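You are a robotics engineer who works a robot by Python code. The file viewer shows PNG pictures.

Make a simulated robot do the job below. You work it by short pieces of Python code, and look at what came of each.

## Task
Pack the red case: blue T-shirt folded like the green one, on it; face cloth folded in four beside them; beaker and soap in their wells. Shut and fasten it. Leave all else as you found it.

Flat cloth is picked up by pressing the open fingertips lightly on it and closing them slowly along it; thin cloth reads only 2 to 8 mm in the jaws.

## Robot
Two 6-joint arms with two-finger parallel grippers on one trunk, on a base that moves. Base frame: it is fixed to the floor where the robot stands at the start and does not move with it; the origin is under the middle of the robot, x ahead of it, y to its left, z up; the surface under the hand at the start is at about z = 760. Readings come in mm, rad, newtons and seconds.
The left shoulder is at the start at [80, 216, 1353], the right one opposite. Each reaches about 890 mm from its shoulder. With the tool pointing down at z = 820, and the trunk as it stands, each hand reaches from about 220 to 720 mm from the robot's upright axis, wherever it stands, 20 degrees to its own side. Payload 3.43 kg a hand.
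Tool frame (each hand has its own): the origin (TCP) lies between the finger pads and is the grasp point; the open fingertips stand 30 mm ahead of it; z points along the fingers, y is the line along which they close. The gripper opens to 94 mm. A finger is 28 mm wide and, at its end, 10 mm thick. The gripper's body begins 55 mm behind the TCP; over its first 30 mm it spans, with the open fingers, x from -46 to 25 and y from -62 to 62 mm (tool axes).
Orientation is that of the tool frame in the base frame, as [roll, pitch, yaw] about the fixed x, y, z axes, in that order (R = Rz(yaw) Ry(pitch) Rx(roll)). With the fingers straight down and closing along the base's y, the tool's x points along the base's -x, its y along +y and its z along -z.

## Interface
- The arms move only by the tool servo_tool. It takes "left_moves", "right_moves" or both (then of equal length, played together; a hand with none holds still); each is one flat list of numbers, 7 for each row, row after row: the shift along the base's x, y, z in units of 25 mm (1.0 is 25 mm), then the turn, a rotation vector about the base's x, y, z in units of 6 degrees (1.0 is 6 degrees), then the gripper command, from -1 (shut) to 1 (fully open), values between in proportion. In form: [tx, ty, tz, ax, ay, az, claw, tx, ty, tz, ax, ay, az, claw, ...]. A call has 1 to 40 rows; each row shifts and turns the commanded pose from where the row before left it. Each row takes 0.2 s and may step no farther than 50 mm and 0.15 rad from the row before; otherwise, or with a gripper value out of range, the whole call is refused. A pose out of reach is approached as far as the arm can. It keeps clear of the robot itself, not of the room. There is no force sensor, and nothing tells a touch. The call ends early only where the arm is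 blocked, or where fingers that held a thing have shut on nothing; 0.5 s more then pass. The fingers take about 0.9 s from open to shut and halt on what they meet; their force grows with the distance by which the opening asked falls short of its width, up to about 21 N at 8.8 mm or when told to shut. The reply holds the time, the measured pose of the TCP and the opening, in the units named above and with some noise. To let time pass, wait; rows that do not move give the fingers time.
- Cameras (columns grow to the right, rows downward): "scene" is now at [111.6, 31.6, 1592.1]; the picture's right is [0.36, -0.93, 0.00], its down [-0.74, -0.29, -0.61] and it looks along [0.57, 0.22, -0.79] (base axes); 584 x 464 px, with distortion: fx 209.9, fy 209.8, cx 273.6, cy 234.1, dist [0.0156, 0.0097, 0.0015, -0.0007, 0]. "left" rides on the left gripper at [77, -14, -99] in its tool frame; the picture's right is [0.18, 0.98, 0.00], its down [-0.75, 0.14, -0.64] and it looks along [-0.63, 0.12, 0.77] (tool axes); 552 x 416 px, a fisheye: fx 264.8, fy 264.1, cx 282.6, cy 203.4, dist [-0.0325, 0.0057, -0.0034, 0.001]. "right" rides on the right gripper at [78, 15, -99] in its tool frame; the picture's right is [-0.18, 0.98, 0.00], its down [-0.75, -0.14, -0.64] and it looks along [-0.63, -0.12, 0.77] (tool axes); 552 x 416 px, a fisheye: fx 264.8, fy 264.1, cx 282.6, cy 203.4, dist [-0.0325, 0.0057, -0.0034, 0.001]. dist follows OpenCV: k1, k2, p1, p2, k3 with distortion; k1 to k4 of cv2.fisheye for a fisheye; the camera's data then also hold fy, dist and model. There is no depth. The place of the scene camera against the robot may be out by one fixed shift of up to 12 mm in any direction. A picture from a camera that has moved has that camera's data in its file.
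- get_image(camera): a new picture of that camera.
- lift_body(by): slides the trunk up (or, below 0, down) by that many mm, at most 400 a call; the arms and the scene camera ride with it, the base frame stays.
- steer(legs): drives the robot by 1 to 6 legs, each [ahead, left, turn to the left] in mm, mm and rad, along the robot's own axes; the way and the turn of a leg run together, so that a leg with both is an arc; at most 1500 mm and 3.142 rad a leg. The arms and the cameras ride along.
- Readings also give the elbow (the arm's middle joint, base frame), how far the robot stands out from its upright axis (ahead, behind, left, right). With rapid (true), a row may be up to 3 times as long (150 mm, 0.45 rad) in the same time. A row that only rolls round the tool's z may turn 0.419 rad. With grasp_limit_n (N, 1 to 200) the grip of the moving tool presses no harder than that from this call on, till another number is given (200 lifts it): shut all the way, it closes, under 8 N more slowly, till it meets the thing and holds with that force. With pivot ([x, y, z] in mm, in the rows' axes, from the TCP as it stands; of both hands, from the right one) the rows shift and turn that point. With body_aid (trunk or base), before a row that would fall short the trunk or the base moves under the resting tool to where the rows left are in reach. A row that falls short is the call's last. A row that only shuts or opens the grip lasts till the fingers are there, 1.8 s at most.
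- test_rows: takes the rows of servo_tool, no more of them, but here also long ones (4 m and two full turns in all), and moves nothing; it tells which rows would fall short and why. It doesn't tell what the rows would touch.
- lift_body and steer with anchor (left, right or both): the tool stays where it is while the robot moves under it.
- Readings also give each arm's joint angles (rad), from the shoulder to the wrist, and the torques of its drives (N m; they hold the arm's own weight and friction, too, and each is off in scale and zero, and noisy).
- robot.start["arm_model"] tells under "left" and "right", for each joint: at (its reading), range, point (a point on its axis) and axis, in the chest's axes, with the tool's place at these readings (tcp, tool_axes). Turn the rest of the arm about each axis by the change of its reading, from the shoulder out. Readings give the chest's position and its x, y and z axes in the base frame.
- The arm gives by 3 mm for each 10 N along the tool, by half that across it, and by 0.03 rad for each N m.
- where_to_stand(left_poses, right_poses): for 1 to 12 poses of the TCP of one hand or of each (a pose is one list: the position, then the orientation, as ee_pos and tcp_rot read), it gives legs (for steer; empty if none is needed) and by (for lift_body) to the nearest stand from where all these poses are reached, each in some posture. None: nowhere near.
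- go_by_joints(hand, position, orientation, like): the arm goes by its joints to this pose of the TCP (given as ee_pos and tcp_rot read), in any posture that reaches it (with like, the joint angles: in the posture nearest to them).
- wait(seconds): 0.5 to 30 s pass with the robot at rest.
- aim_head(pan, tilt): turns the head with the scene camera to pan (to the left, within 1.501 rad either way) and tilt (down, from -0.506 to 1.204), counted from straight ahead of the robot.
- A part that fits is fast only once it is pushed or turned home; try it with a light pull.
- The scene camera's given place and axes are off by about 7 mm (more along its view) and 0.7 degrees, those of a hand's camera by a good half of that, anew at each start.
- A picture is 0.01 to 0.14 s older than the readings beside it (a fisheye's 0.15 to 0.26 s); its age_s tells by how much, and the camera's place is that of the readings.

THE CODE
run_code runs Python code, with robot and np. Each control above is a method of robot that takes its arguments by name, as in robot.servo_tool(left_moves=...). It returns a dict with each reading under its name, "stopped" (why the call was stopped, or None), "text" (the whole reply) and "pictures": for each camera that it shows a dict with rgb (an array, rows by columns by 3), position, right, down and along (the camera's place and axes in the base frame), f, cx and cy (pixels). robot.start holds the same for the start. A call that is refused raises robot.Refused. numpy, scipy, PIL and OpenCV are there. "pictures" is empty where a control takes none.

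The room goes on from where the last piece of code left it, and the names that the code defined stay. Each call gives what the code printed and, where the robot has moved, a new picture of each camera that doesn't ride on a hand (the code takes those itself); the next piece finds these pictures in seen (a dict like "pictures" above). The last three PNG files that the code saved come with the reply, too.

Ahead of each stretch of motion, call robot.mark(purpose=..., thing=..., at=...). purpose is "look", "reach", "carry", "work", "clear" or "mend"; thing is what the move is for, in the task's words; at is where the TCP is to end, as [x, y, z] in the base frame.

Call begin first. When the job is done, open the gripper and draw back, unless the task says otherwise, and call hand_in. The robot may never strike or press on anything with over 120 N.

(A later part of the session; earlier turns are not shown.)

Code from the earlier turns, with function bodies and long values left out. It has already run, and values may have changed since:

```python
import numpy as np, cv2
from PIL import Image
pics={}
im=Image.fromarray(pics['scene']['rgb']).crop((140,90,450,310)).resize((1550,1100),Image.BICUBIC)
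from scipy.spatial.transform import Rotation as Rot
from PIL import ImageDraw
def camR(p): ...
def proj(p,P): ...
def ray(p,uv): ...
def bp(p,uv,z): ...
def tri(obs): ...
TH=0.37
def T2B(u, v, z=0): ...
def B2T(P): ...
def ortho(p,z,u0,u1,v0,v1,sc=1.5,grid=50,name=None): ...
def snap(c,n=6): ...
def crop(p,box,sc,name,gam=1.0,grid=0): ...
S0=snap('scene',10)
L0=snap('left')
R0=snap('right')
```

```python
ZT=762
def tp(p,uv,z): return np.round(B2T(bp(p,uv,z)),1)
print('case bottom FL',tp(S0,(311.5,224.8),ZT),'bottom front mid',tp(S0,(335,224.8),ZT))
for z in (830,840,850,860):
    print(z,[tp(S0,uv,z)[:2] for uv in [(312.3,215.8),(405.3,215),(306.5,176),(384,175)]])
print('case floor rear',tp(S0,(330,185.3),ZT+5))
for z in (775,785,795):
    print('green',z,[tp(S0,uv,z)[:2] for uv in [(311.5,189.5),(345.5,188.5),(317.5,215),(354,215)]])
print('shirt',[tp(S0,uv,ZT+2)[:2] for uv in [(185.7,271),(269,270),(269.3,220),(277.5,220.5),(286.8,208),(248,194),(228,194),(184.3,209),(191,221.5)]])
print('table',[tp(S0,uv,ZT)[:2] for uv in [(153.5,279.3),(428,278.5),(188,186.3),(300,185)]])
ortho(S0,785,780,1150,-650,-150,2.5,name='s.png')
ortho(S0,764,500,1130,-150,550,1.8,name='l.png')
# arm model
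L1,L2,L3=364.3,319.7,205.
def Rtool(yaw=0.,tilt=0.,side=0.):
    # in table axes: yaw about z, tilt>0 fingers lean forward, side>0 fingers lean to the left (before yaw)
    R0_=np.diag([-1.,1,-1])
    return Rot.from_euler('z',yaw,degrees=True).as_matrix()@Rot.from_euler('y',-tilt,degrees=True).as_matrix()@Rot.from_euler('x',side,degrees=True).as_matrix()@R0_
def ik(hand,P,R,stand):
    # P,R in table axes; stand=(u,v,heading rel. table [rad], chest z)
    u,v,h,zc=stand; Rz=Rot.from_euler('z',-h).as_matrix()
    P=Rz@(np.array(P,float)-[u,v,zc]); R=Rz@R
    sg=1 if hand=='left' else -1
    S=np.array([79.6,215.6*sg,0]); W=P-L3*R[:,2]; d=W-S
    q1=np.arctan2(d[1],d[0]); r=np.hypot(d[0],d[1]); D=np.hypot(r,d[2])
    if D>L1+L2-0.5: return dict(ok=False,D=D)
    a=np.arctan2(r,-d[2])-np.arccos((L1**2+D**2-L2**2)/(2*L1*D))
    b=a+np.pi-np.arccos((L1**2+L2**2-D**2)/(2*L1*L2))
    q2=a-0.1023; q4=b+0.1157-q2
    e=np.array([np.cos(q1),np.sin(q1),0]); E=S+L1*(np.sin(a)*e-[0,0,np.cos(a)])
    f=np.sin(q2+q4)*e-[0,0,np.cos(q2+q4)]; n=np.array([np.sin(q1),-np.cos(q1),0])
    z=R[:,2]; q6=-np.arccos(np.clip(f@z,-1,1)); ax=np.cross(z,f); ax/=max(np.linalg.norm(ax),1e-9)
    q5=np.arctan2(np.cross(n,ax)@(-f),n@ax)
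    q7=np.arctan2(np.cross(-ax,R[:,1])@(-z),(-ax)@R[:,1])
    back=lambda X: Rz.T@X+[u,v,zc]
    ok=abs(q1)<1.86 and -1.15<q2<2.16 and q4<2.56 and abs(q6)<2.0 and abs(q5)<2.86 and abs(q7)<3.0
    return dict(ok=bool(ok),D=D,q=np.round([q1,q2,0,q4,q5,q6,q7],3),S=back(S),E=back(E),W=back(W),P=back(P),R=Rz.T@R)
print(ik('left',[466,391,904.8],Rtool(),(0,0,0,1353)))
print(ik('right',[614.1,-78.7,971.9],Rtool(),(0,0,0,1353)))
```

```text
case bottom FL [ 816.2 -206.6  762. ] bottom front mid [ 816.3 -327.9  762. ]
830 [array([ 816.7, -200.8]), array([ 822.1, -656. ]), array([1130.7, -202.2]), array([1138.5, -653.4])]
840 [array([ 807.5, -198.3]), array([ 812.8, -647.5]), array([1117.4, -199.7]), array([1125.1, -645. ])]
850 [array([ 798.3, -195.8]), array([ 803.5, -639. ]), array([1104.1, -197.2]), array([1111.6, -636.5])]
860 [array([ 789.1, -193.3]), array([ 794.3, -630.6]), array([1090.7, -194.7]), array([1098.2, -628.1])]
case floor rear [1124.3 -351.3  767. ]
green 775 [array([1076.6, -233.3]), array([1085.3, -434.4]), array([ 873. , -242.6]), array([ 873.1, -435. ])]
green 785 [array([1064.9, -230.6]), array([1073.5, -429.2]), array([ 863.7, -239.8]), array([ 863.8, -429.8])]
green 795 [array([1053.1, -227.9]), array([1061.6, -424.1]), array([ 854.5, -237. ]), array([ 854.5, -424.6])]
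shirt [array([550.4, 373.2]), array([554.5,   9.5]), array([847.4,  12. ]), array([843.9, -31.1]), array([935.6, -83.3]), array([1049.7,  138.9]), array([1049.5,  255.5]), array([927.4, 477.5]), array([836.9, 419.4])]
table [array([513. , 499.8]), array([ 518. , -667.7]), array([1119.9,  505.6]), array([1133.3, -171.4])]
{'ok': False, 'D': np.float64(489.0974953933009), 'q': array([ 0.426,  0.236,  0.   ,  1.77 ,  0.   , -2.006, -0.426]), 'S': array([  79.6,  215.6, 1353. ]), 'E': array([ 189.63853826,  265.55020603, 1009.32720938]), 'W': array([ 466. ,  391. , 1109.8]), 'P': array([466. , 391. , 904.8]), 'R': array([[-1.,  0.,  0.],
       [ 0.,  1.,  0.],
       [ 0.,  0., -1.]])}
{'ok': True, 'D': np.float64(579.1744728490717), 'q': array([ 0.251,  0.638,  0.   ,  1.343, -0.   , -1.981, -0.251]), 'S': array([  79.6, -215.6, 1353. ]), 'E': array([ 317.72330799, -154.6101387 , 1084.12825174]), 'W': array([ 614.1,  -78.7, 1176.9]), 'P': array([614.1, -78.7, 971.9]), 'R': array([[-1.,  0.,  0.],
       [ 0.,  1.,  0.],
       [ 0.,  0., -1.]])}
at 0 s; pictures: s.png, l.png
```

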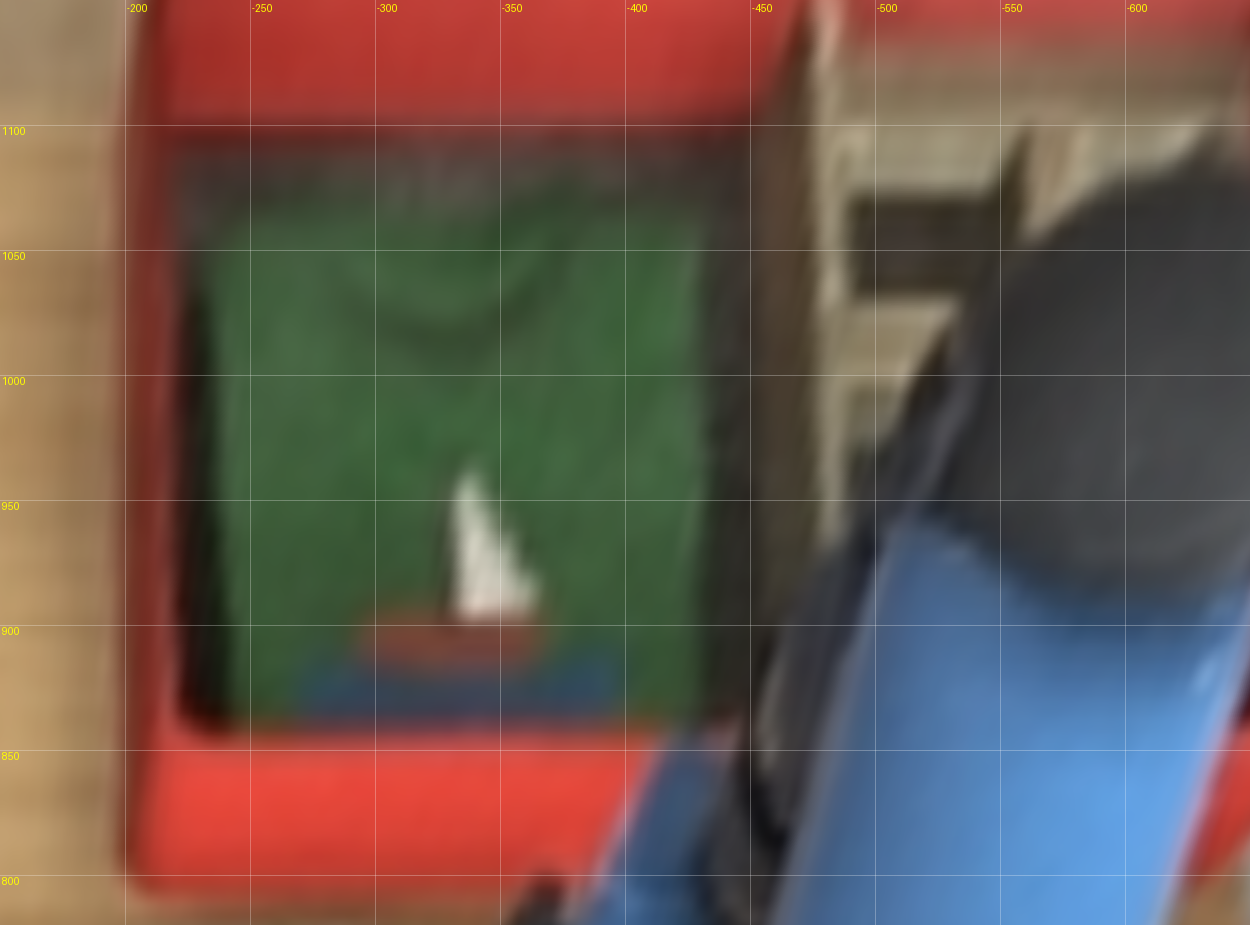

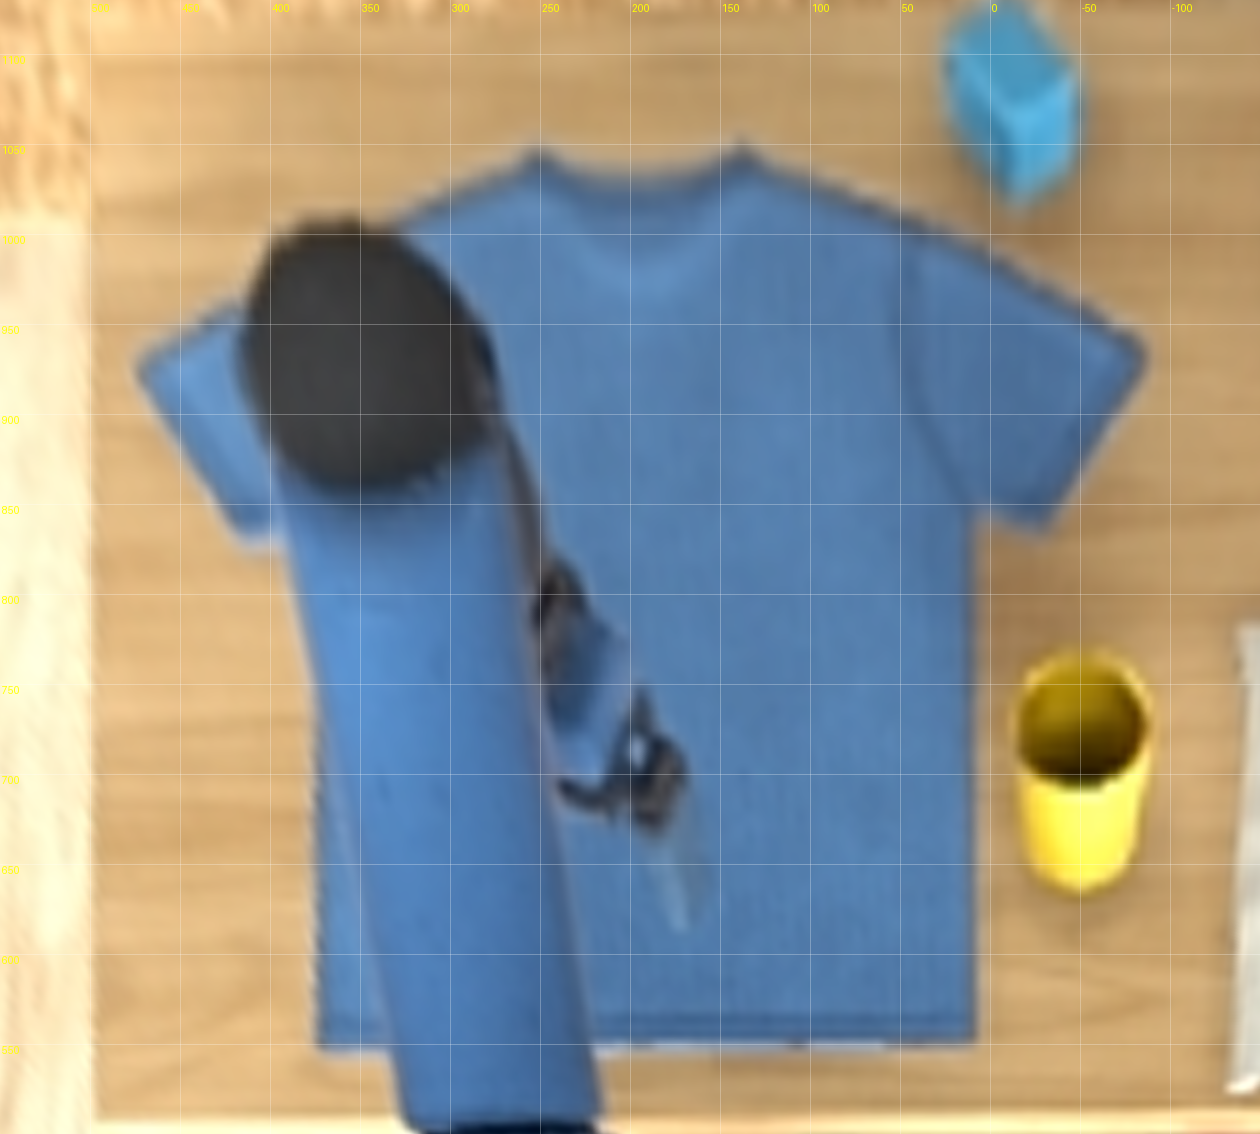

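```python
RT=lambda: Rot.from_euler('z',TH).as_matrix()
ST=dict(robot.start)
def upd(r):
    global ST
    for k,v in r.items():
        if k!='pictures': ST[k]=v
    return r
def poseB(h): return np.array(ST[h+'_ee_pos'],float),Rot.from_euler('xyz',ST[h+'_tcp_rot']).as_matrix()
def poseT(h):
    P,R=poseB(h); return B2T(P),RT().T@R
def stand():
    x,y,hd=ST['robot x, y, heading']; c=ST['chest position']; t=B2T([c[0],c[1],0]); a=np.array(ST['chest axes'])[0]
    return (t[0],t[1],np.arctan2(a[1],a[0])-TH,c[2])
def G(w): return float(np.clip(2*w/94.-1,-1,1))
def rows_from(P0,R0,seq):
    out=[];P,R=P0,R0
    for (P1,R1,w) in seq:
        out+=list((P1-P)/25.)+list(Rot.from_matrix(R1@R.T).as_rotvec()/np.radians(6))+[G(w)]
        P,R=P1,R1
    return [float(x) for x in out]
def hyp_test(st,**seqs):
    # test T-frame poses as if the robot stood at st
    u,v,h,zc=st; cu,cv,ch,cz=stand(); Rz=Rot.from_euler('z',TH+ch-h).as_matrix(); o=T2B(cu,cv,cz)
    kw={}
    for hnd,seq in seqs.items():
        s=[(Rz@(np.array(P,float)-[u,v,zc])+o,Rz@R,w) for P,R,w in seq]
        kw[hnd+'_moves']=rows_from(*poseB(hnd),s)
    return robot.test_rows(**kw)['text']
for st in [(240,196,0,1353),(270,196,0,1353)]:
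  for tn in (0,15,30):
    Lq=[([915,430,850],Rtool(0,15),50),([915,430,795],Rtool(0,15),50),([915,300,880],Rtool(0,20),0),([915,185,810],Rtool(0,25),0)]
    Rq=[([580,355,850],Rtool(0,tn),50),([580,355,795],Rtool(0,tn),50),([580,300,830],Rtool(0,tn,20),0),([580,240,810],Rtool(0,tn,40),0)]
    print(st,tn,[ik('left',P,R,st)['ok'] for P,R,w in Lq],[ik('right',P,R,st)['ok'] for P,R,w in Rq])
    print(hyp_test(st,left=Lq,right=Rq))
```

```text
(240, 196, 0, 1353) 0 [True, True, True, True] [True, True, True, True]
left hand would fall short: row 1, 2, 3 (row 1: the arm would meet the other arm; short by 11.0 mm and 0.017 rad; no clear posture reaches the last pose from here; it does with the base 100.0 mm ahead and 0.0 to the left; it does with the tool turned by [-0.332, -0.367, -0.157] rad about the base axes; with body_aid the robot looks for a place from which the rows are in reach)
right hand would fall short: row 1, 2 (row 1: the arm would meet the other arm; short by 28.0 mm and 0.0 rad; another posture of the arm reaches the last pose; with body_aid the robot looks for a place from which the rows are in reach)
(240, 196, 0, 1353) 15 [True, True, True, True] [True, True, True, True]
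left hand would fall short: row 1, 2, 3 (row 1: the arm would meet the other arm; short by 10.0 mm and 0.017 rad; no clear posture reaches the last pose from here; it does with the base 100.0 mm ahead and 0.0 to the left; it does with the tool turned by [-0.332, -0.367, -0.157] rad about the base axes; with body_aid the robot looks for a place from which the rows are in reach)
right hand would fall short: row 1, 2 (row 1: the arm would meet the robot's body; short by 34.0 mm and 0.017 rad; another posture of the arm reaches the last pose; with body_aid the robot looks for a place from which the rows are in reach)
(240, 196, 0, 1353) 30 [True, True, True, True] [True, True, True, True]
left hand would fall short: row 3 (row 3: the arm would meet the other arm; short by 106.0 mm and 0.052 rad; no clear posture reaches the last pose from here; it does with the base 100.0 mm ahead and 0.0 to the left; it does with the tool turned by [-0.332, -0.367, -0.157] rad about the base axes; with body_aid the robot looks for a place from which the rows are in reach)
right hand would fall short: row 1, 2, 3 (row 1: the arm would meet the robot's body; short by 63.0 mm and 0.087 rad; another posture of the arm reaches the last pose; with body_aid the robot looks for a place from which the rows are in reach)
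(270, 196, 0, 1353) 0 [True, True, True, True] [True, True, True, True]
left hand would fall short: row 1, 2 (row 1: the arm would meet the other arm; short by 10.0 mm and 0.017 rad; no clear posture reaches the last pose from here; it does with the base 100.0 mm ahead and 0.0 to the left; it does with the tool turned by [-0.244, 0.0, -0.105] rad about the base axes; with body_aid the robot looks for a place from which the rows are in reach)
right hand would fall short: row 1, 2 (row 1: the arm would meet the other arm; short by 31.0 mm and 0.0 rad; another posture of the arm reaches the last pose; with body_aid the robot looks for a place from which the rows are in reach)
(270, 196, 0, 1353) 15 [True, True, True, True] [True, True, True, True]
left hand would fall short: row 3 (row 3: the arm would meet the other arm; short by 136.0 mm and 0.087 rad; no clear posture reaches the last pose from here; it does with the base 100.0 mm ahead and 0.0 to the left; it does with the tool turned by [-0.244, 0.0, -0.105] rad about the base axes; with body_aid the robot looks for a place from which the rows are in reach)
right hand would fall short: row 1, 2, 3 (row 1: the arm would meet the robot's body; short by 53.0 mm and 0.035 rad; another posture of the arm reaches the last pose; with body_aid the robot looks for a place from which the rows are in reach)
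(270, 196, 0, 1353) 30 [True, True, True, True] [True, True, True, True]
left hand would fall short: row 3 (row 3: the arm would meet the other arm; short by 87.0 mm and 0.035 rad; no clear posture reaches the last pose from here; it does with the base 100.0 mm ahead and 0.0 to the left; it does with the tool turned by [-0.244, 0.0, -0.105] rad about the base axes; with body_aid the robot looks for a place from which the rows are in reach)
right hand would fall short: row 1, 2, 3 (row 1: the arm would meet the robot's body; short by 86.0 mm and 0.105 rad; another posture of the arm reaches the last pose; with body_aid the robot looks for a place from which the rows are in reach)
at 0 s; pictures: scene
```

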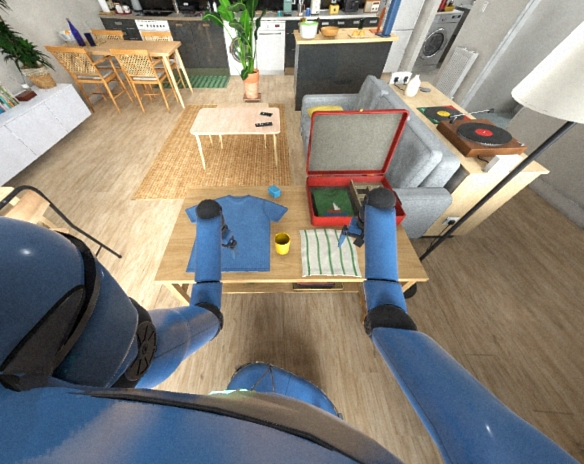

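```python
sil=[(227,388),(230,378),(236,368),(245,363),(256,361),(268,363),(280,367),(290,372.5),(300,377),(310,381.5),(320,389),(330,400),(338,413),(341,419)]
for z in (200,300,400): print(z,[tuple(np.round(bp(S0,uv,z)[:2]).astype(int).tolist()) for uv in sil])
def segd(a,b,c,d):
    t=np.linspace(0,1,15)[:,None]; A=a+(b-a)*t; B=c+(d-c)*t
    return np.min(np.linalg.norm(A[:,None]-B[None],axis=2))
def armd(a,b):
    def segs(k): return [(k['S'],k['E'],55),(k['E'],k['W'],50),(k['W'],k['P']-70*k['R'][:,2],50),(k['P']-99*k['R'][:,2],k['P']-99*k['R'][:,2]+85*k['R'][:,0],25)]
    return min(segd(p,q,r,s)-r1-r2 for p,q,r1 in segs(a) for r,s,r2 in segs(b))
st=(240,196,0,1353)
print(armd(ik('left',[915,430,850],Rtool(0,15),st),ik('right',[580,355,850],Rtool(0,0),st)))
res=[]
for u in (200,230,260):
 for v in (196,230,260,290,320):
  for h in (10,0,-10,-20,-30):
   for zc in (1353,1300,1400):
    for tn in (0,10,20):
     st=(u,v,np.radians(h),zc)
     Lq=[([915,430,850],Rtool(0,15),50),([915,430,795],Rtool(0,15),50),([915,300,880],Rtool(0,25),0),([915,185,815],Rtool(0,30),0)]
     Rq=[([580,355,830],Rtool(0,tn),50),([580,355,795],Rtool(0,tn),50),([580,300,830],Rtool(0,tn,20),0),([580,240,810],Rtool(0,tn,40),0)]
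     a=[ik('left',P,R,st) for P,R,w in Lq]; b=[ik('right',P,R,st) for P,R,w in Rq]
     if not all(k['ok'] for k in a+b): continue
     az=max(k['q'][0] for k in b)
     if az>0.95: continue
     res.append((round(min(armd(x,y) for x,y in zip(a,b))),u,v,h,zc,tn,round(az,2),round(max(k['D'] for k in a))))
res.sort(reverse=True)
for r in res[:25]: print(r)
print([r for r in res if r[2]<=230][:10])
```

```text
200 [(63, 277), (106, 283), (158, 274), (197, 238), (228, 184), (244, 117), (251, 47), (247, -13), (248, -70), (248, -126), (237, -184), (212, -241), (178, -288), (162, -306)]
300 [(66, 260), (107, 265), (155, 257), (191, 223), (220, 173), (234, 111), (241, 46), (237, -10), (238, -63), (239, -115), (228, -168), (205, -222), (173, -265), (158, -281)]
400 [(70, 242), (107, 247), (151, 239), (185, 208), (211, 162), (225, 104), (231, 45), (227, -7), (228, -56), (229, -103), (219, -153), (198, -202), (168, -242), (154, -257)]
-33.27824300457934
(33, 260, 320, 0, 1300, 10, np.float64(0.89), 664)
(30, 260, 320, 0, 1300, 0, np.float64(0.81), 664)
(26, 200, 320, -10, 1300, 20, np.float64(0.94), 673)
(25, 260, 320, -10, 1353, 0, np.float64(0.93), 657)
(25, 230, 320, -10, 1353, 10, np.float64(0.94), 677)
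(24, 260, 320, -10, 1300, 0, np.float64(0.93), 630)
(24, 260, 290, 10, 1300, 20, np.float64(0.93), 683)
(23, 230, 320, -10, 1353, 0, np.float64(0.88), 677)
(23, 230, 320, -10, 1300, 10, np.float64(0.94), 651)
(22, 230, 320, -10, 1300, 0, np.float64(0.88), 651)
(21, 200, 320, -10, 1300, 10, np.float64(0.88), 673)
(19, 200, 320, -10, 1300, 0, np.float64(0.83), 673)
(18, 260, 290, 10, 1300, 10, np.float64(0.83), 683)
(18, 260, 290, 0, 1353, 10, np.float64(0.94), 676)
(17, 260, 290, 10, 1300, 0, np.float64(0.74), 683)
(16, 260, 290, 0, 1353, 0, np.float64(0.86), 676)
(15, 260, 290, 0, 1300, 10, np.float64(0.94), 649)
(15, 260, 290, 0, 1300, 0, np.float64(0.86), 649)
(13, 230, 290, 0, 1300, 10, np.float64(0.87), 671)
(13, 230, 290, 0, 1300, 0, np.float64(0.8), 671)
(7, 230, 290, -10, 1353, 0, np.float64(0.93), 663)
(6, 230, 290, -10, 1300, 0, np.float64(0.93), 636)
(5, 200, 290, -10, 1300, 0, np.float64(0.88), 658)
(4, 200, 290, -10, 1300, 10, np.float64(0.94), 658)
(4, 200, 260, 0, 1300, 20, np.float64(0.93), 680)
[(-2, 260, 230, 10, 1353, 10, np.float64(0.92), 682), (-2, 260, 230, 10, 1353, 0, np.float64(0.83), 682), (-4, 230, 230, 10, 1300, 20, np.float64(0.93), 679), (-10, 230, 230, 10, 1300, 0, np.float64(0.77), 679), (-10, 230, 230, 0, 1353, 0, np.float64(0.9), 671), (-12, 260, 230, 10, 1300, 0, np.float64(0.83), 656), (-12, 230, 230, 10, 1300, 10, np.float64(0.85), 679), (-15, 260, 230, 10, 1300, 10, np.float64(0.92), 656), (-16, 200, 230, 0, 1300, 0, np.float64(0.85), 668), (-17, 260, 196, 10, 1353, 0, np.float64(0.88), 669)]
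at 0 s; pictures: none, as the robot has not moved
```

```python
print('frame foot',tp(S0,(120,257),0),'frame top',[tp(S0,(25,187),z) for z in (600,800,900)], [tp(S0,(45,205),z) for z in (450,600)])
crop(S0,(0,170,230,330),6,'s.png',0.9,10)
crop(S0,(340,240,450,340),10,'l.png',0.7,10)
crop(R0,(160,50,260,140),10,'r.png',0.7,10)
```

```text
frame foot [1091.4 1331.1   -0. ] frame top [array([1293.9, 1703.7,  600. ]), array([1056.4, 1358. ,  800. ]), array([ 937.6, 1185.2,  900. ])] [array([1272.3, 1689.9,  450. ]), array([1120.4, 1466.5,  600. ])]
at 0 s; pictures: s.png, l.png, r.png
```

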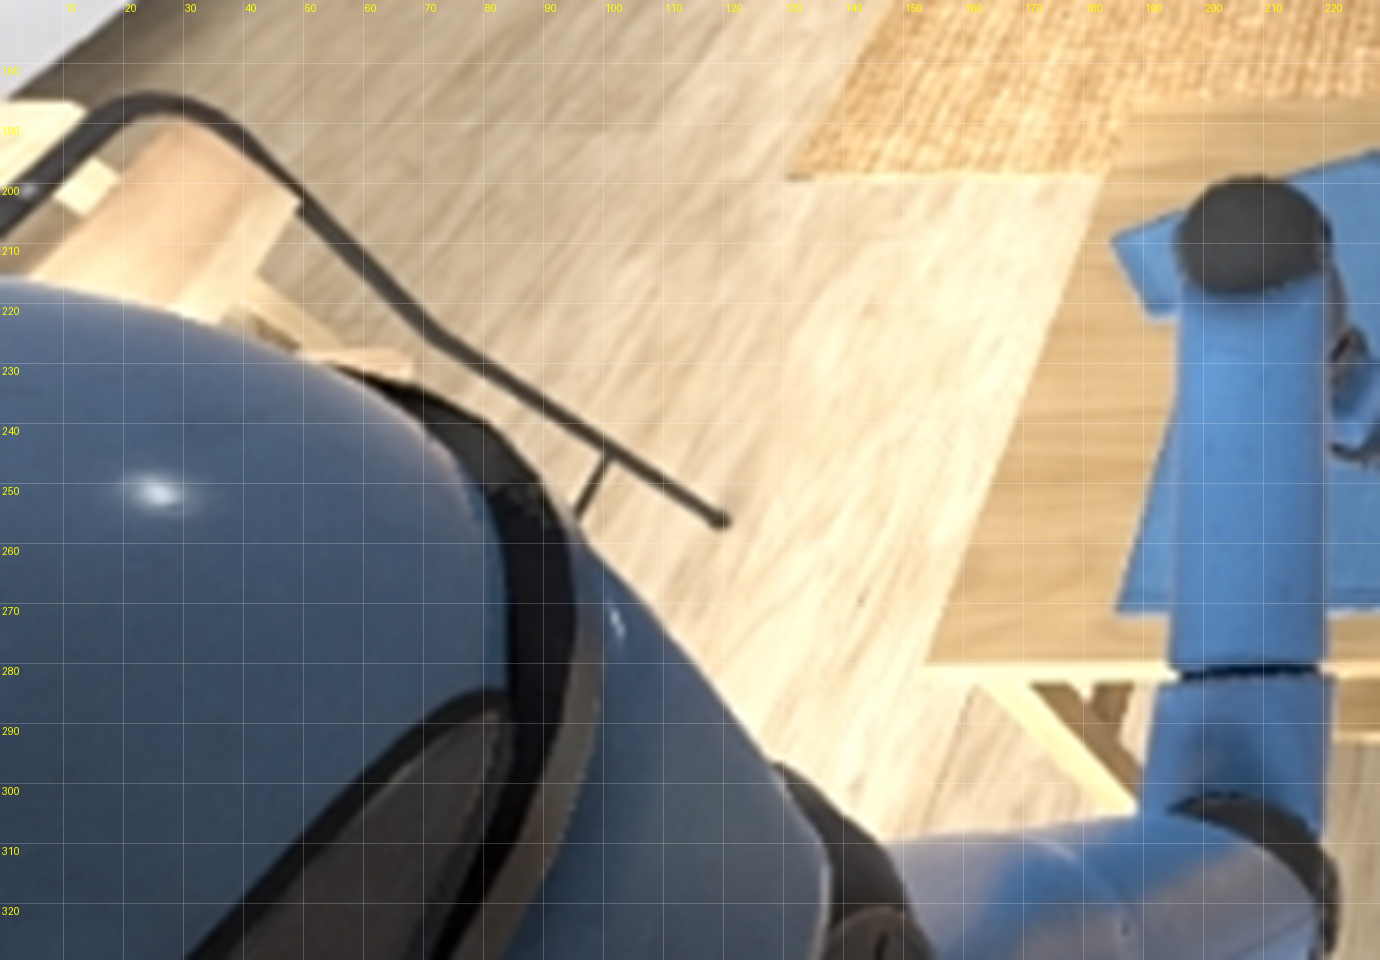

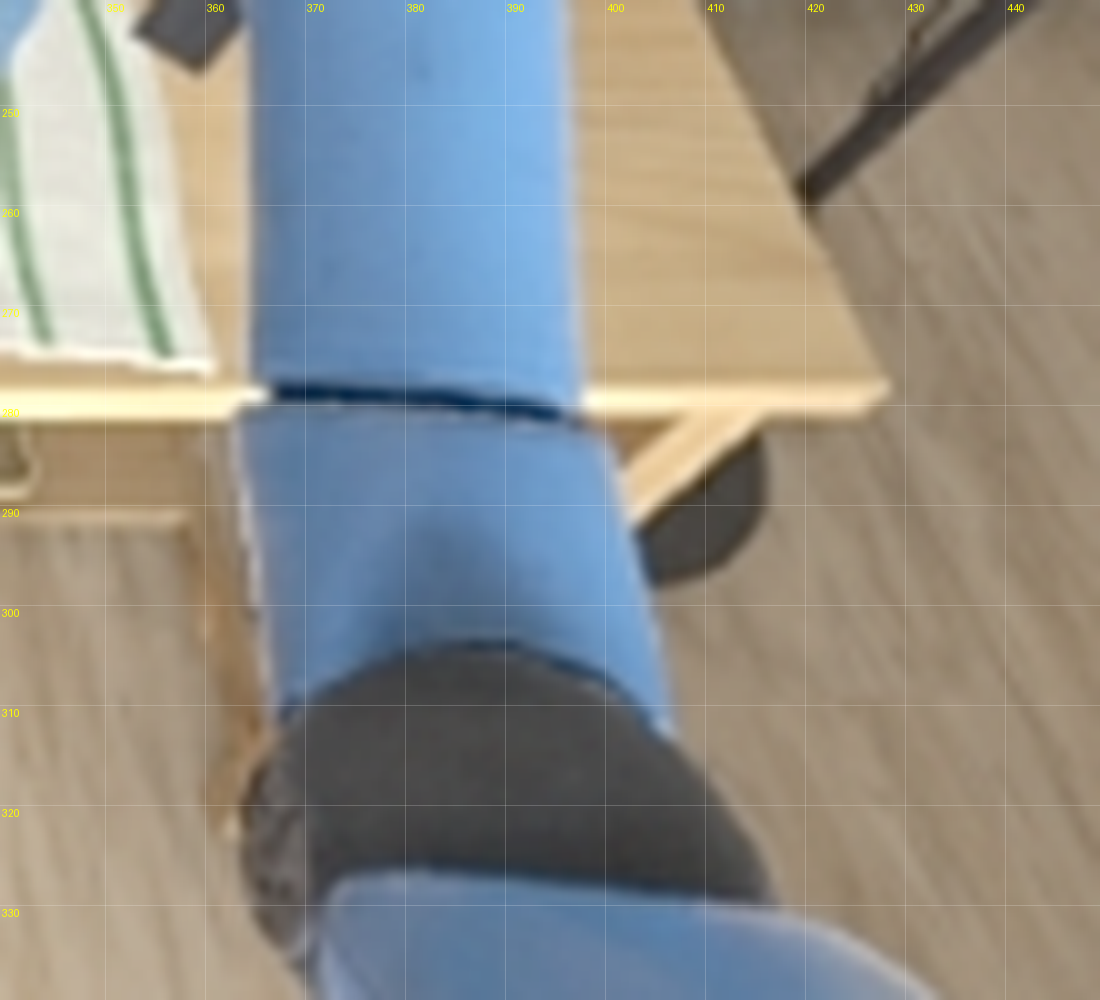

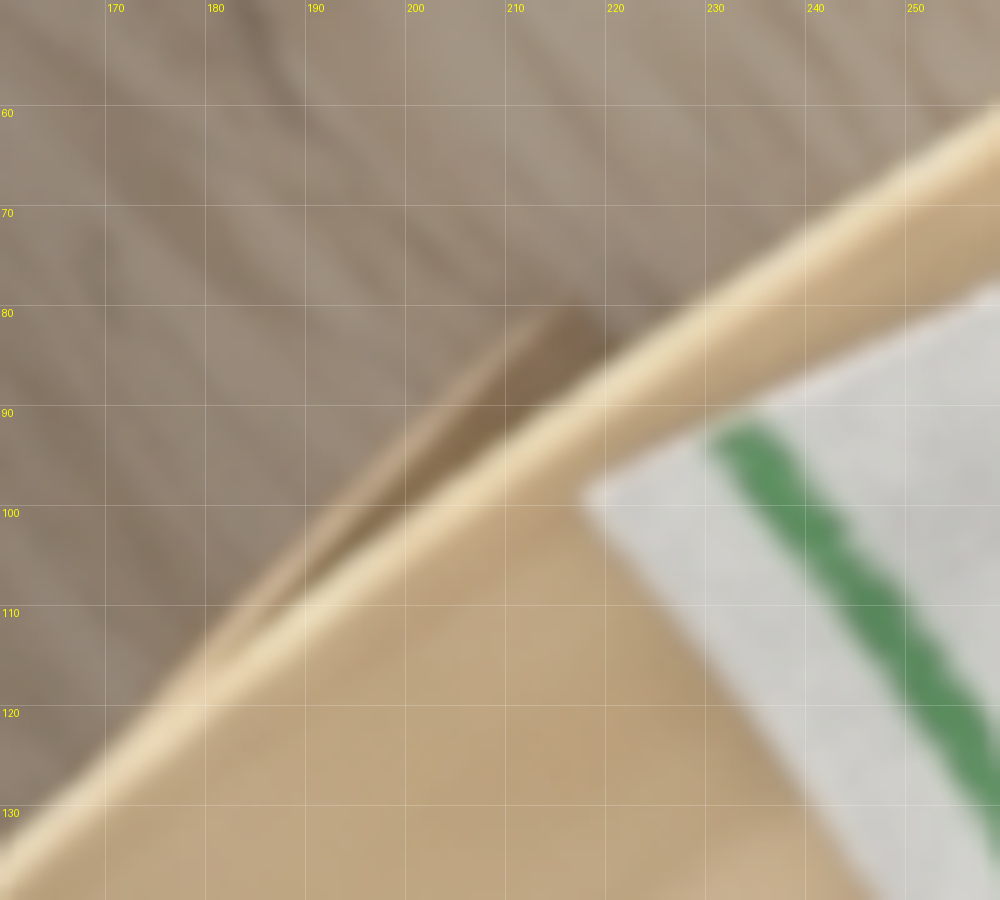

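```python
print('right leg foot',tp(S0,(361,323),0),tp(R0,(217,79),0),tp(R0,(212,80.5),0))
print('shelf edge',[tp(S0,(358,291.5),z) for z in (450,500,550,600)],[tp(S0,(300,292),z) for z in (450,500,550,600)])
print('left leg',tp(S0,(162,282.5),720),tp(S0,(169,282.5),720))
for st in [(250,315,-0.05,1330),(250,315,0,1310),(245,315,-0.1,1353),(250,320,-0.05,1353)]:
  for tn in (0,8):
    Lq=[([915,430,850],Rtool(0,15),50),([915,430,795],Rtool(0,15),50),([915,300,880],Rtool(0,25),0),([915,185,815],Rtool(0,28),0)]
    Rq=[([575,355,830],Rtool(0,tn),50),([575,355,795],Rtool(0,tn),50),([575,300,830],Rtool(0,tn,20),0),([575,240,810],Rtool(0,tn,40),0)]
    a=[ik('left',P,R,st) for P,R,w in Lq]; b=[ik('right',P,R,st) for P,R,w in Rq]
    print(st,tn,[round(k['D']) for k in a],[k['ok'] for k in a+b])
    print(hyp_test(st,left=Lq,right=Rq)[:500])
```

```text
right leg foot [ 537.4 -638.7    0. ] [ 530.8 -601.9    0. ] [ 523.2 -623.     0. ]
shelf edge [array([ 586.6, -488.1,  450. ]), array([ 565.9, -467.2,  500. ]), array([ 545.3, -446.3,  550. ]), array([ 524.7, -425.4,  600. ])] [array([ 582.5, -160. ,  450. ]), array([ 562. , -153.5,  500. ]), array([ 541.6, -147. ,  550. ]), array([ 521.1, -140.5,  600. ])]
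left leg [517.5 483.1 720. ] [517.3 452.4 720. ]
(250, 315, -0.05, 1330) 0 [601, 628, 599, 676] [True, True, True, True, True, True, True, True]
right hand would fall short: row 1 (row 1: joint 5 at its end (1 is at the shoulder); short by 269.0 mm and 0.035 rad; another posture of the arm reaches the last pose; with body_aid the robot looks for a place from which the rows are in reach)
(250, 315, -0.05, 1330) 8 [601, 628, 599, 676] [True, True, True, True, True, True, True, True]
every row is in reach
(250, 315, 0, 1310) 0 [602, 628, 601, 676] [True, True, True, True, True, True, True, True]
right hand would fall short: row 1 (row 1: joint 5 at its end (1 is at the shoulder); short by 281.0 mm and 0.0 rad; another posture of the arm reaches the last pose; with body_aid the robot looks for a place from which the rows are in reach)
(250, 315, 0, 1310) 8 [602, 628, 601, 676] [True, True, True, True, True, True, True, True]
every row is in reach
(245, 315, -0.1, 1353) 0 [607, 636, 604, 682] [True, True, True, True, True, True, True, True]
every row is in reach
(245, 315, -0.1, 1353) 8 [607, 636, 604, 682] [True, True, True, True, True, True, True, True]
every row is in reach
(250, 320, -0.05, 1353) 0 [613, 642, 612, 690] [True, True, True, False, True, True, True, True]
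left hand would fall short: row 4 (row 4: the arm is stretched; short by 8.0 mm and 0.0 rad; the last pose is in reach with the trunk moved by -400.0 mm; with body_aid the robot looks for a place from which the rows are in reach)
(250, 320, -0.05, 1353) 8 [613, 642, 612, 690] [True, True, True, False, True, True, True, True]
left hand would fall short: row 4 (row 4: the arm is stretched; short by 8.0 mm and 0.0 rad; the last pose is in reach with the trunk moved by -400.0 mm; with body_aid the robot looks for a place from which the rows are in reach)
at 0 s; pictures: scene
```

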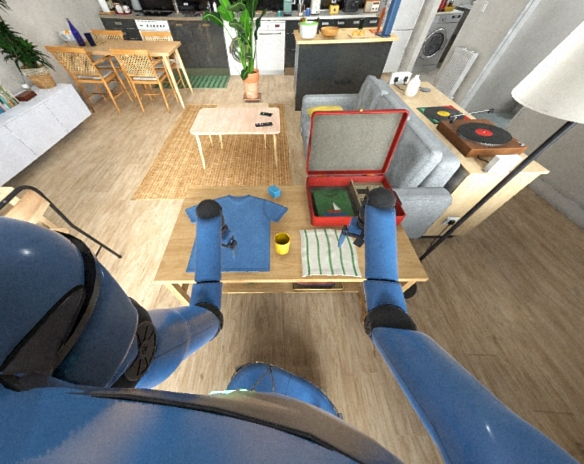

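```python
def leg_to(u,v,h):
    cu,cv,ch,_=stand(); d=Rot.from_euler('z',-ch).as_matrix()[:2,:2]@np.array([u-cu,v-cv]); t=h-ch
    V=np.eye(2) if abs(t)<1e-4 else np.array([[np.sin(t)/t,-(1-np.cos(t))/t],[(1-np.cos(t))/t,np.sin(t)/t]])
    a=np.linalg.solve(V,d); return [float(a[0]),float(a[1]),float(t)]
def mark(purpose,thing,PT): robot.mark(purpose=purpose,thing=thing,at=[float(x) for x in np.round(T2B(*PT),0)])
def show():
    print('t',ST['time'],'stop',ST['stopped'],'stand',np.round(stand(),3))
    for h in ('left','right'):
        P,R=poseT(h); print(h,np.round(P,1),'z',np.round(R[:,2],3),'y',np.round(R[:,1],3),'gap',ST[h+'_finger_gap'],'q',ST[h+'_joint angles'],'tq',ST[h+'_joint torques'])
mark('reach','blue T-shirt',[915,430,795])
lg=leg_to(243,315,-0.06); print(lg)
upd(robot.steer(legs=[lg])); show()
upd(robot.lift_body(by=-35)); 
upd(robot.aim_head(pan=-0.12,tilt=1.05)); show()
S1=snap('scene',8);L1p=snap('left');R1p=snap('right')
ortho(S1,764,480,1150,-300,550,1.6,name='s.png')
ortho(L1p,764,480,1150,-300,550,1.6,name='l.png')
ortho(R1p,764,480,1150,-300,550,1.6,name='r.png')
```

```text
[170.47195989255698, 360.9976996868357, 0.31]
t 2.6 stop None stand [ 2.37547e+02  3.08260e+02 -5.80000e-02  1.35310e+03]
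left [725.7 672.2 906. ] z [ 0.     0.002 -1.   ] y [0.057 0.998 0.002] gap 94.1 q [0.426, 0.236, 0.0, 1.772, 0.0, -2.009, -0.426] tq [-0.9, 12.07, -0.12, 7.81, -0.09, -0.05, -0.02]
right [846.2 194.6 971.8] z [ 0.     0.002 -1.   ] y [0.059 0.998 0.002] gap 94.1 q [-0.251, 0.637, 0.0, 1.344, 0.0, -1.983, 0.251] tq [-0.22, 19.8, -0.32, 7.17, 0.16, 0.06, -0.13]
t 5.0 stop None stand [ 2.38777e+02  3.11430e+02 -5.80000e-02  1.31800e+03]
left [726.5 674.1 870.1] z [ 0.  0. -1.] y [0.057 0.998 0.   ] gap 94.1 q [0.426, 0.236, 0.0, 1.773, 0.0, -2.009, -0.424] tq [-0.87, 12.32, -0.23, 7.5, 0.06, -0.18, -0.06]
right [846.8 197.1 936.6] z [ 0.  0. -1.] y [0.059 0.998 0.   ] gap 94.1 q [-0.251, 0.637, 0.0, 1.346, 0.0, -1.983, 0.251] tq [0.34, 20.07, 0.48, 6.66, 0.01, -0.02, -0.04]
at 5 s; pictures: scene, s.png, l.png, r.png
```

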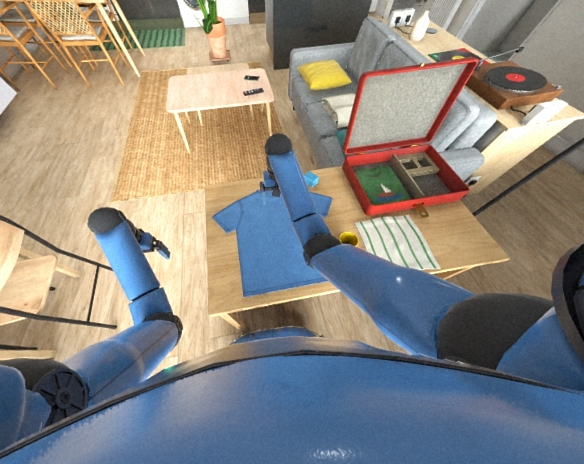

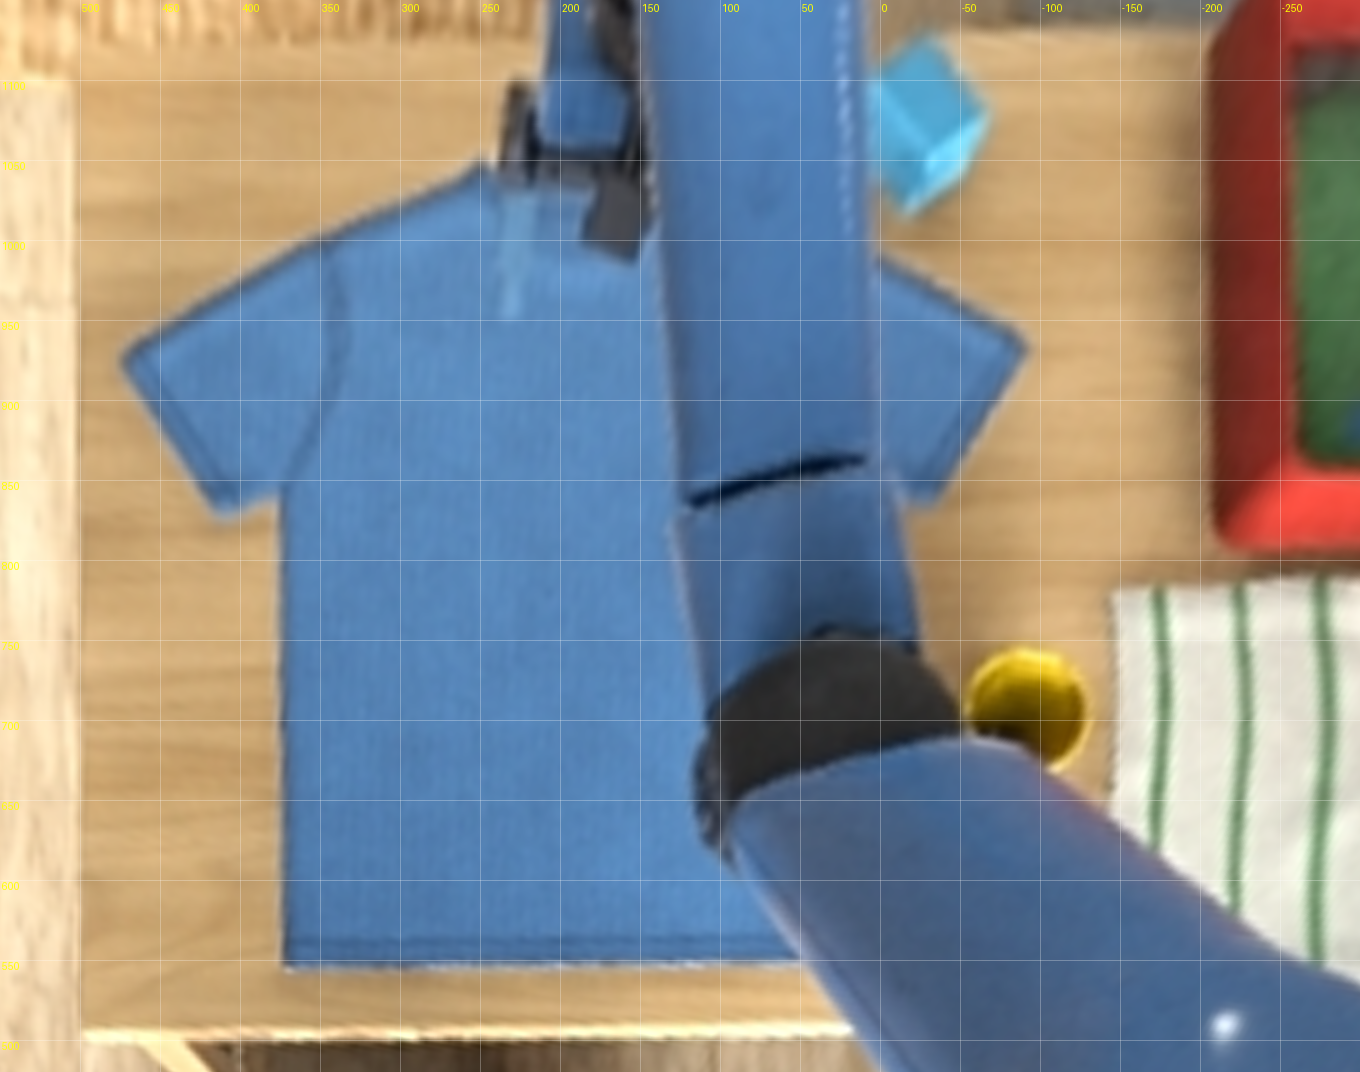

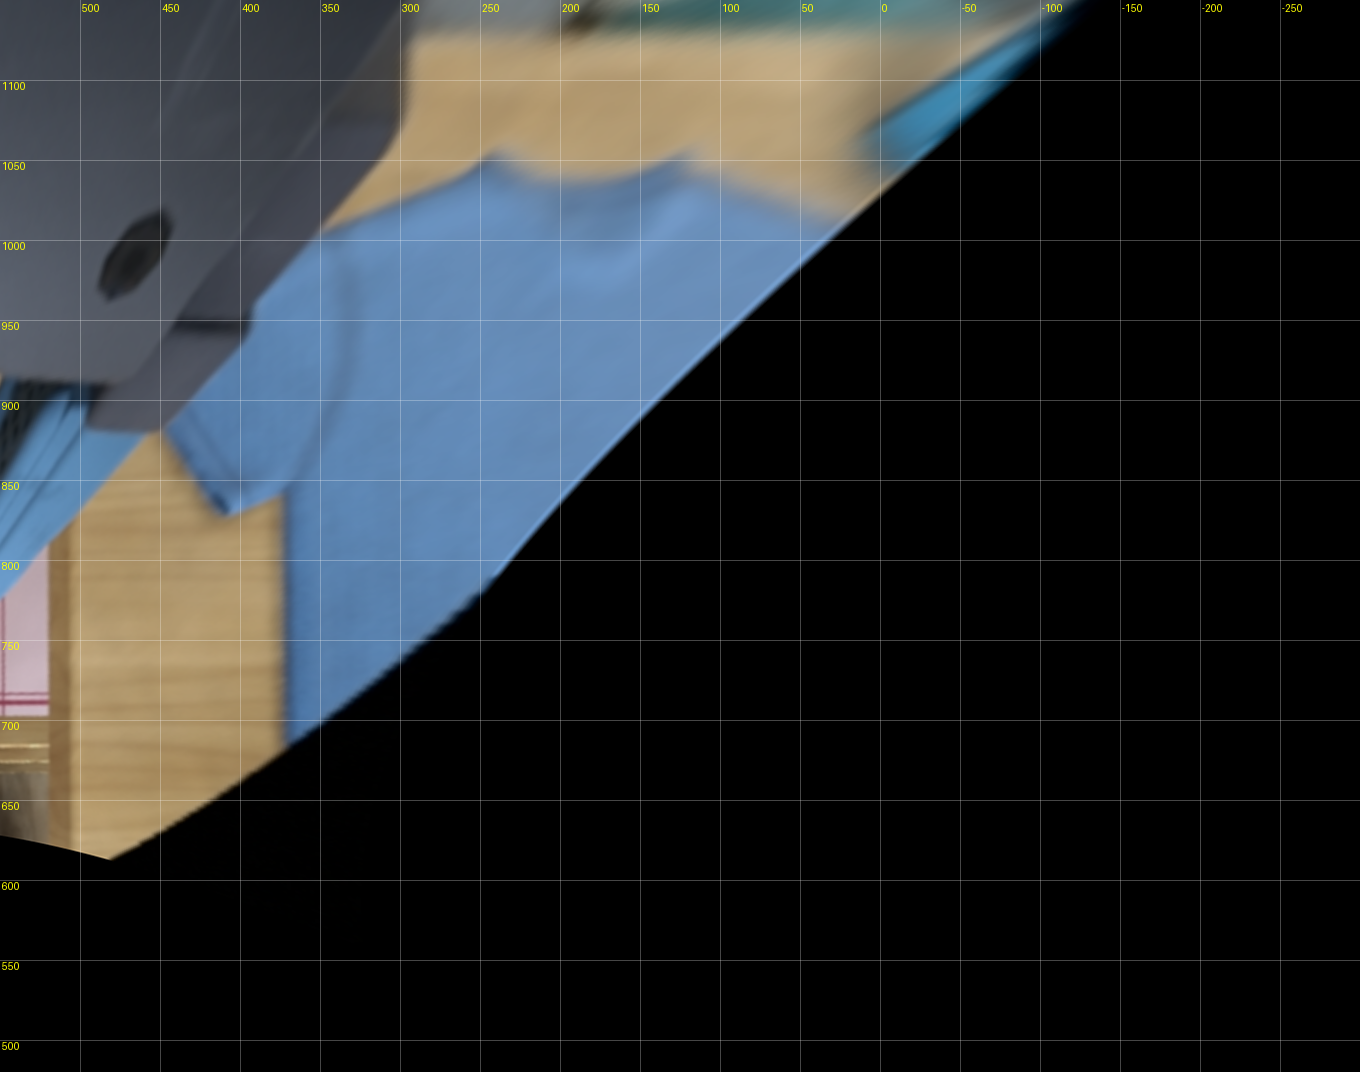

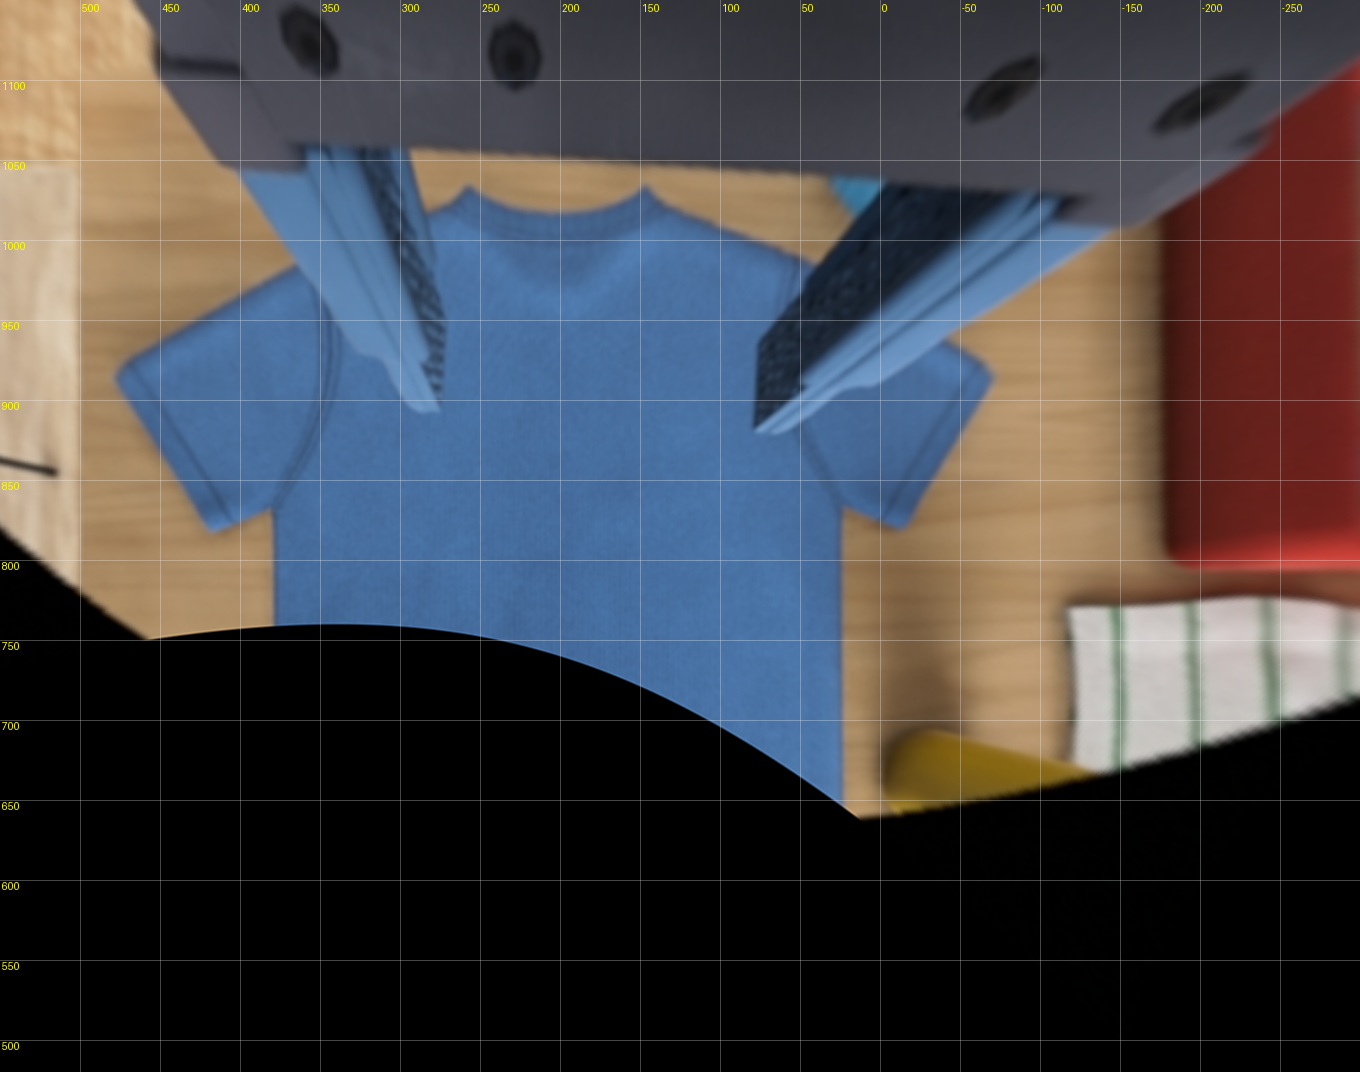

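```python
from scipy.optimize import least_squares
def o2px(p,xy,z,u1,v1,sc): return proj(p,T2B(u1-xy[1]/sc,v1-xy[0]/sc,z))
OBS=[]
def addo(cam,p,z,u1,v1,sc,d,w=1.):
    for k,xy in d.items(): OBS.append((cam,p,k,o2px(p,xy,z,u1,v1,sc),w))
addo('scene',S1,764,1150,550,1.6,dict(lt=(120,360),lc=(219,514),la=(281,492),hl=(283,968),cl=(480,160),rt=(1030,346),rc=(932,508),c_fl=(1113,591),t_fl=(82,1030)))
addo('right',R1p,764,1150,550,1.6,dict(lt=(114,377),lc=(212,532),la=(273,507),cl=(468,185),cr=(647,185),rt=(995,377),rc=(903,531),ra=(842,506),c_fl=(1067,607)))
addo('left',L1p,764,1150,550,1.6,dict(lc=(224,519),la=(283,494),cl=(497,148),cr=(688,145)))
addo('scene',S0,764,1130,550,1.8,dict(lt=(135,371),lc=(243,540),hl=(317,1052),hr=(975,1043),ra=(975,518),rc=(1046,535),rt=(1150,352),cl=(537,148),cr=(743,142)))
addo('left',L0,760,1050,650,1.2,dict(hl=(318,606),hr=(771,602),lc=(272,263),c_nl=(950,634),c_fr=(1282,320)))
addo('right',R0,760,1050,650,1.2,dict(rt=(873,156),rc=(805,275),ra=(757,258),c_fl=(930,335),c_fr=(1230,341),c_nl=(923,640),c_nr=(1223,643),t_fr=(1542,650)))
addo('scene',S0,760,1050,650,1.2,dict(c_fl=(947,319),c_nl=(941,630),c_nr=(1248,630),t_fl=(183,648)))
OBS.append(('scene',S0,'t_fr',np.array([428,278.]),1.))
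CAL={c:np.zeros(6) for c in ('scene','left','right')}
def corr(p,x):
    R=camR(p); q=dict(p); q['position']=np.array(p['position'])+R.T@x[:3]
    R2=Rot.from_rotvec(np.radians(x[3:])).as_matrix()@R
    q['right'],q['down'],q['along']=R2; return q
def BA(zprior=(760,6),verbose=True):
    names=sorted({o[2] for o in OBS}); cams=['scene','left','right']
    free=[n for n in names if n.startswith('x_')]
    X0=[]
    for n in names:
        o=[o for o in OBS if o[2]==n]
        X0+=list(tri([(a[1],a[3]) for a in o])[0]) if n in free else list(bp(o[0][1],o[0][3],762))
    def unpack(x): 
        P=x[19:].reshape(-1,3).copy()
        for i,n in enumerate(names):
            if n not in free: P[i,2]=x[18]+(0 if n.startswith('t_') else 3)
        return {c:x[6*i:6*i+6] for i,c in enumerate(cams)},x[18],dict(zip(names,P))
    def f(x):
        C,zt,P=unpack(x); r=[]
        for c,p,k,uv,w in OBS: r+=list((proj(corr(p,C[c]),P[k])-uv)*w/0.6)
        r+=list(C['scene']/[5,5,7,.45,.45,.45])+list(C['left']/[2.5,2.5,3.5,.27,.27,.27])+list(C['right']/[2.5,2.5,3.5,.27,.27,.27])+[(zt-zprior[0])/zprior[1]]
        r+=[(x[19+3*i+2]-762)*1e-3 for i,n in enumerate(names) if n not in free]
        return np.array(r)
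    s=least_squares(f,np.r_[np.zeros(18),zprior[0],X0],loss='soft_l1')
    C,zt,P=unpack(s.x); cov=np.linalg.pinv(s.jac.T@s.jac)
    if verbose:
        print('zt',zt,'+-',np.sqrt(cov[18,18]),'rms px',np.sqrt(np.mean(s.fun[:2*len(OBS)]**2))*.6)
        for c in cams: print(c,np.round(C[c],2))
        print({k:np.round(B2T(v),1).tolist() for k,v in P.items()})
    CAL.update(C); return zt,{k:B2T(v) for k,v in P.items()}
zt,PT=BA()
crop(corr(S1,CAL['scene']),(330,50,500,230),7,'s.png',0.75,10)
```

```text
zt 761.4490135881167 +- 2.8644959638081517 rms px 0.3422262895649308
scene [-0.54  2.82  8.29  0.1   0.42 -0.41]
left [-0.01 -1.22  3.83 -0.11 -0.26 -0.17]
right [-0.62  7.09 -1.82  0.12  0.1   0.19]
{'c_fl': [775.0, -128.4, 764.4], 'c_fr': [770.7, -379.7, 764.4], 'c_nl': [520.3, -123.3, 764.4], 'c_nr': [517.8, -373.9, 764.4], 'cl': [1044.0, 256.1, 764.4], 'cr': [1044.8, 141.9, 764.4], 'hl': [544.9, 380.7, 764.4], 'hr': [547.8, 16.3, 764.4], 'la': [838.2, 380.2, 764.4], 'lc': [822.3, 418.4, 764.4], 'lt': [920.8, 480.5, 764.4], 'ra': [839.5, 16.6, 764.4], 'rc': [824.3, -22.9, 764.4], 'rt': [923.1, -81.1, 764.4], 't_fl': [508.5, 504.4, 761.4], 't_fr': [512.8, -647.0, 761.4]}
at 5 s; pictures: s.png
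```

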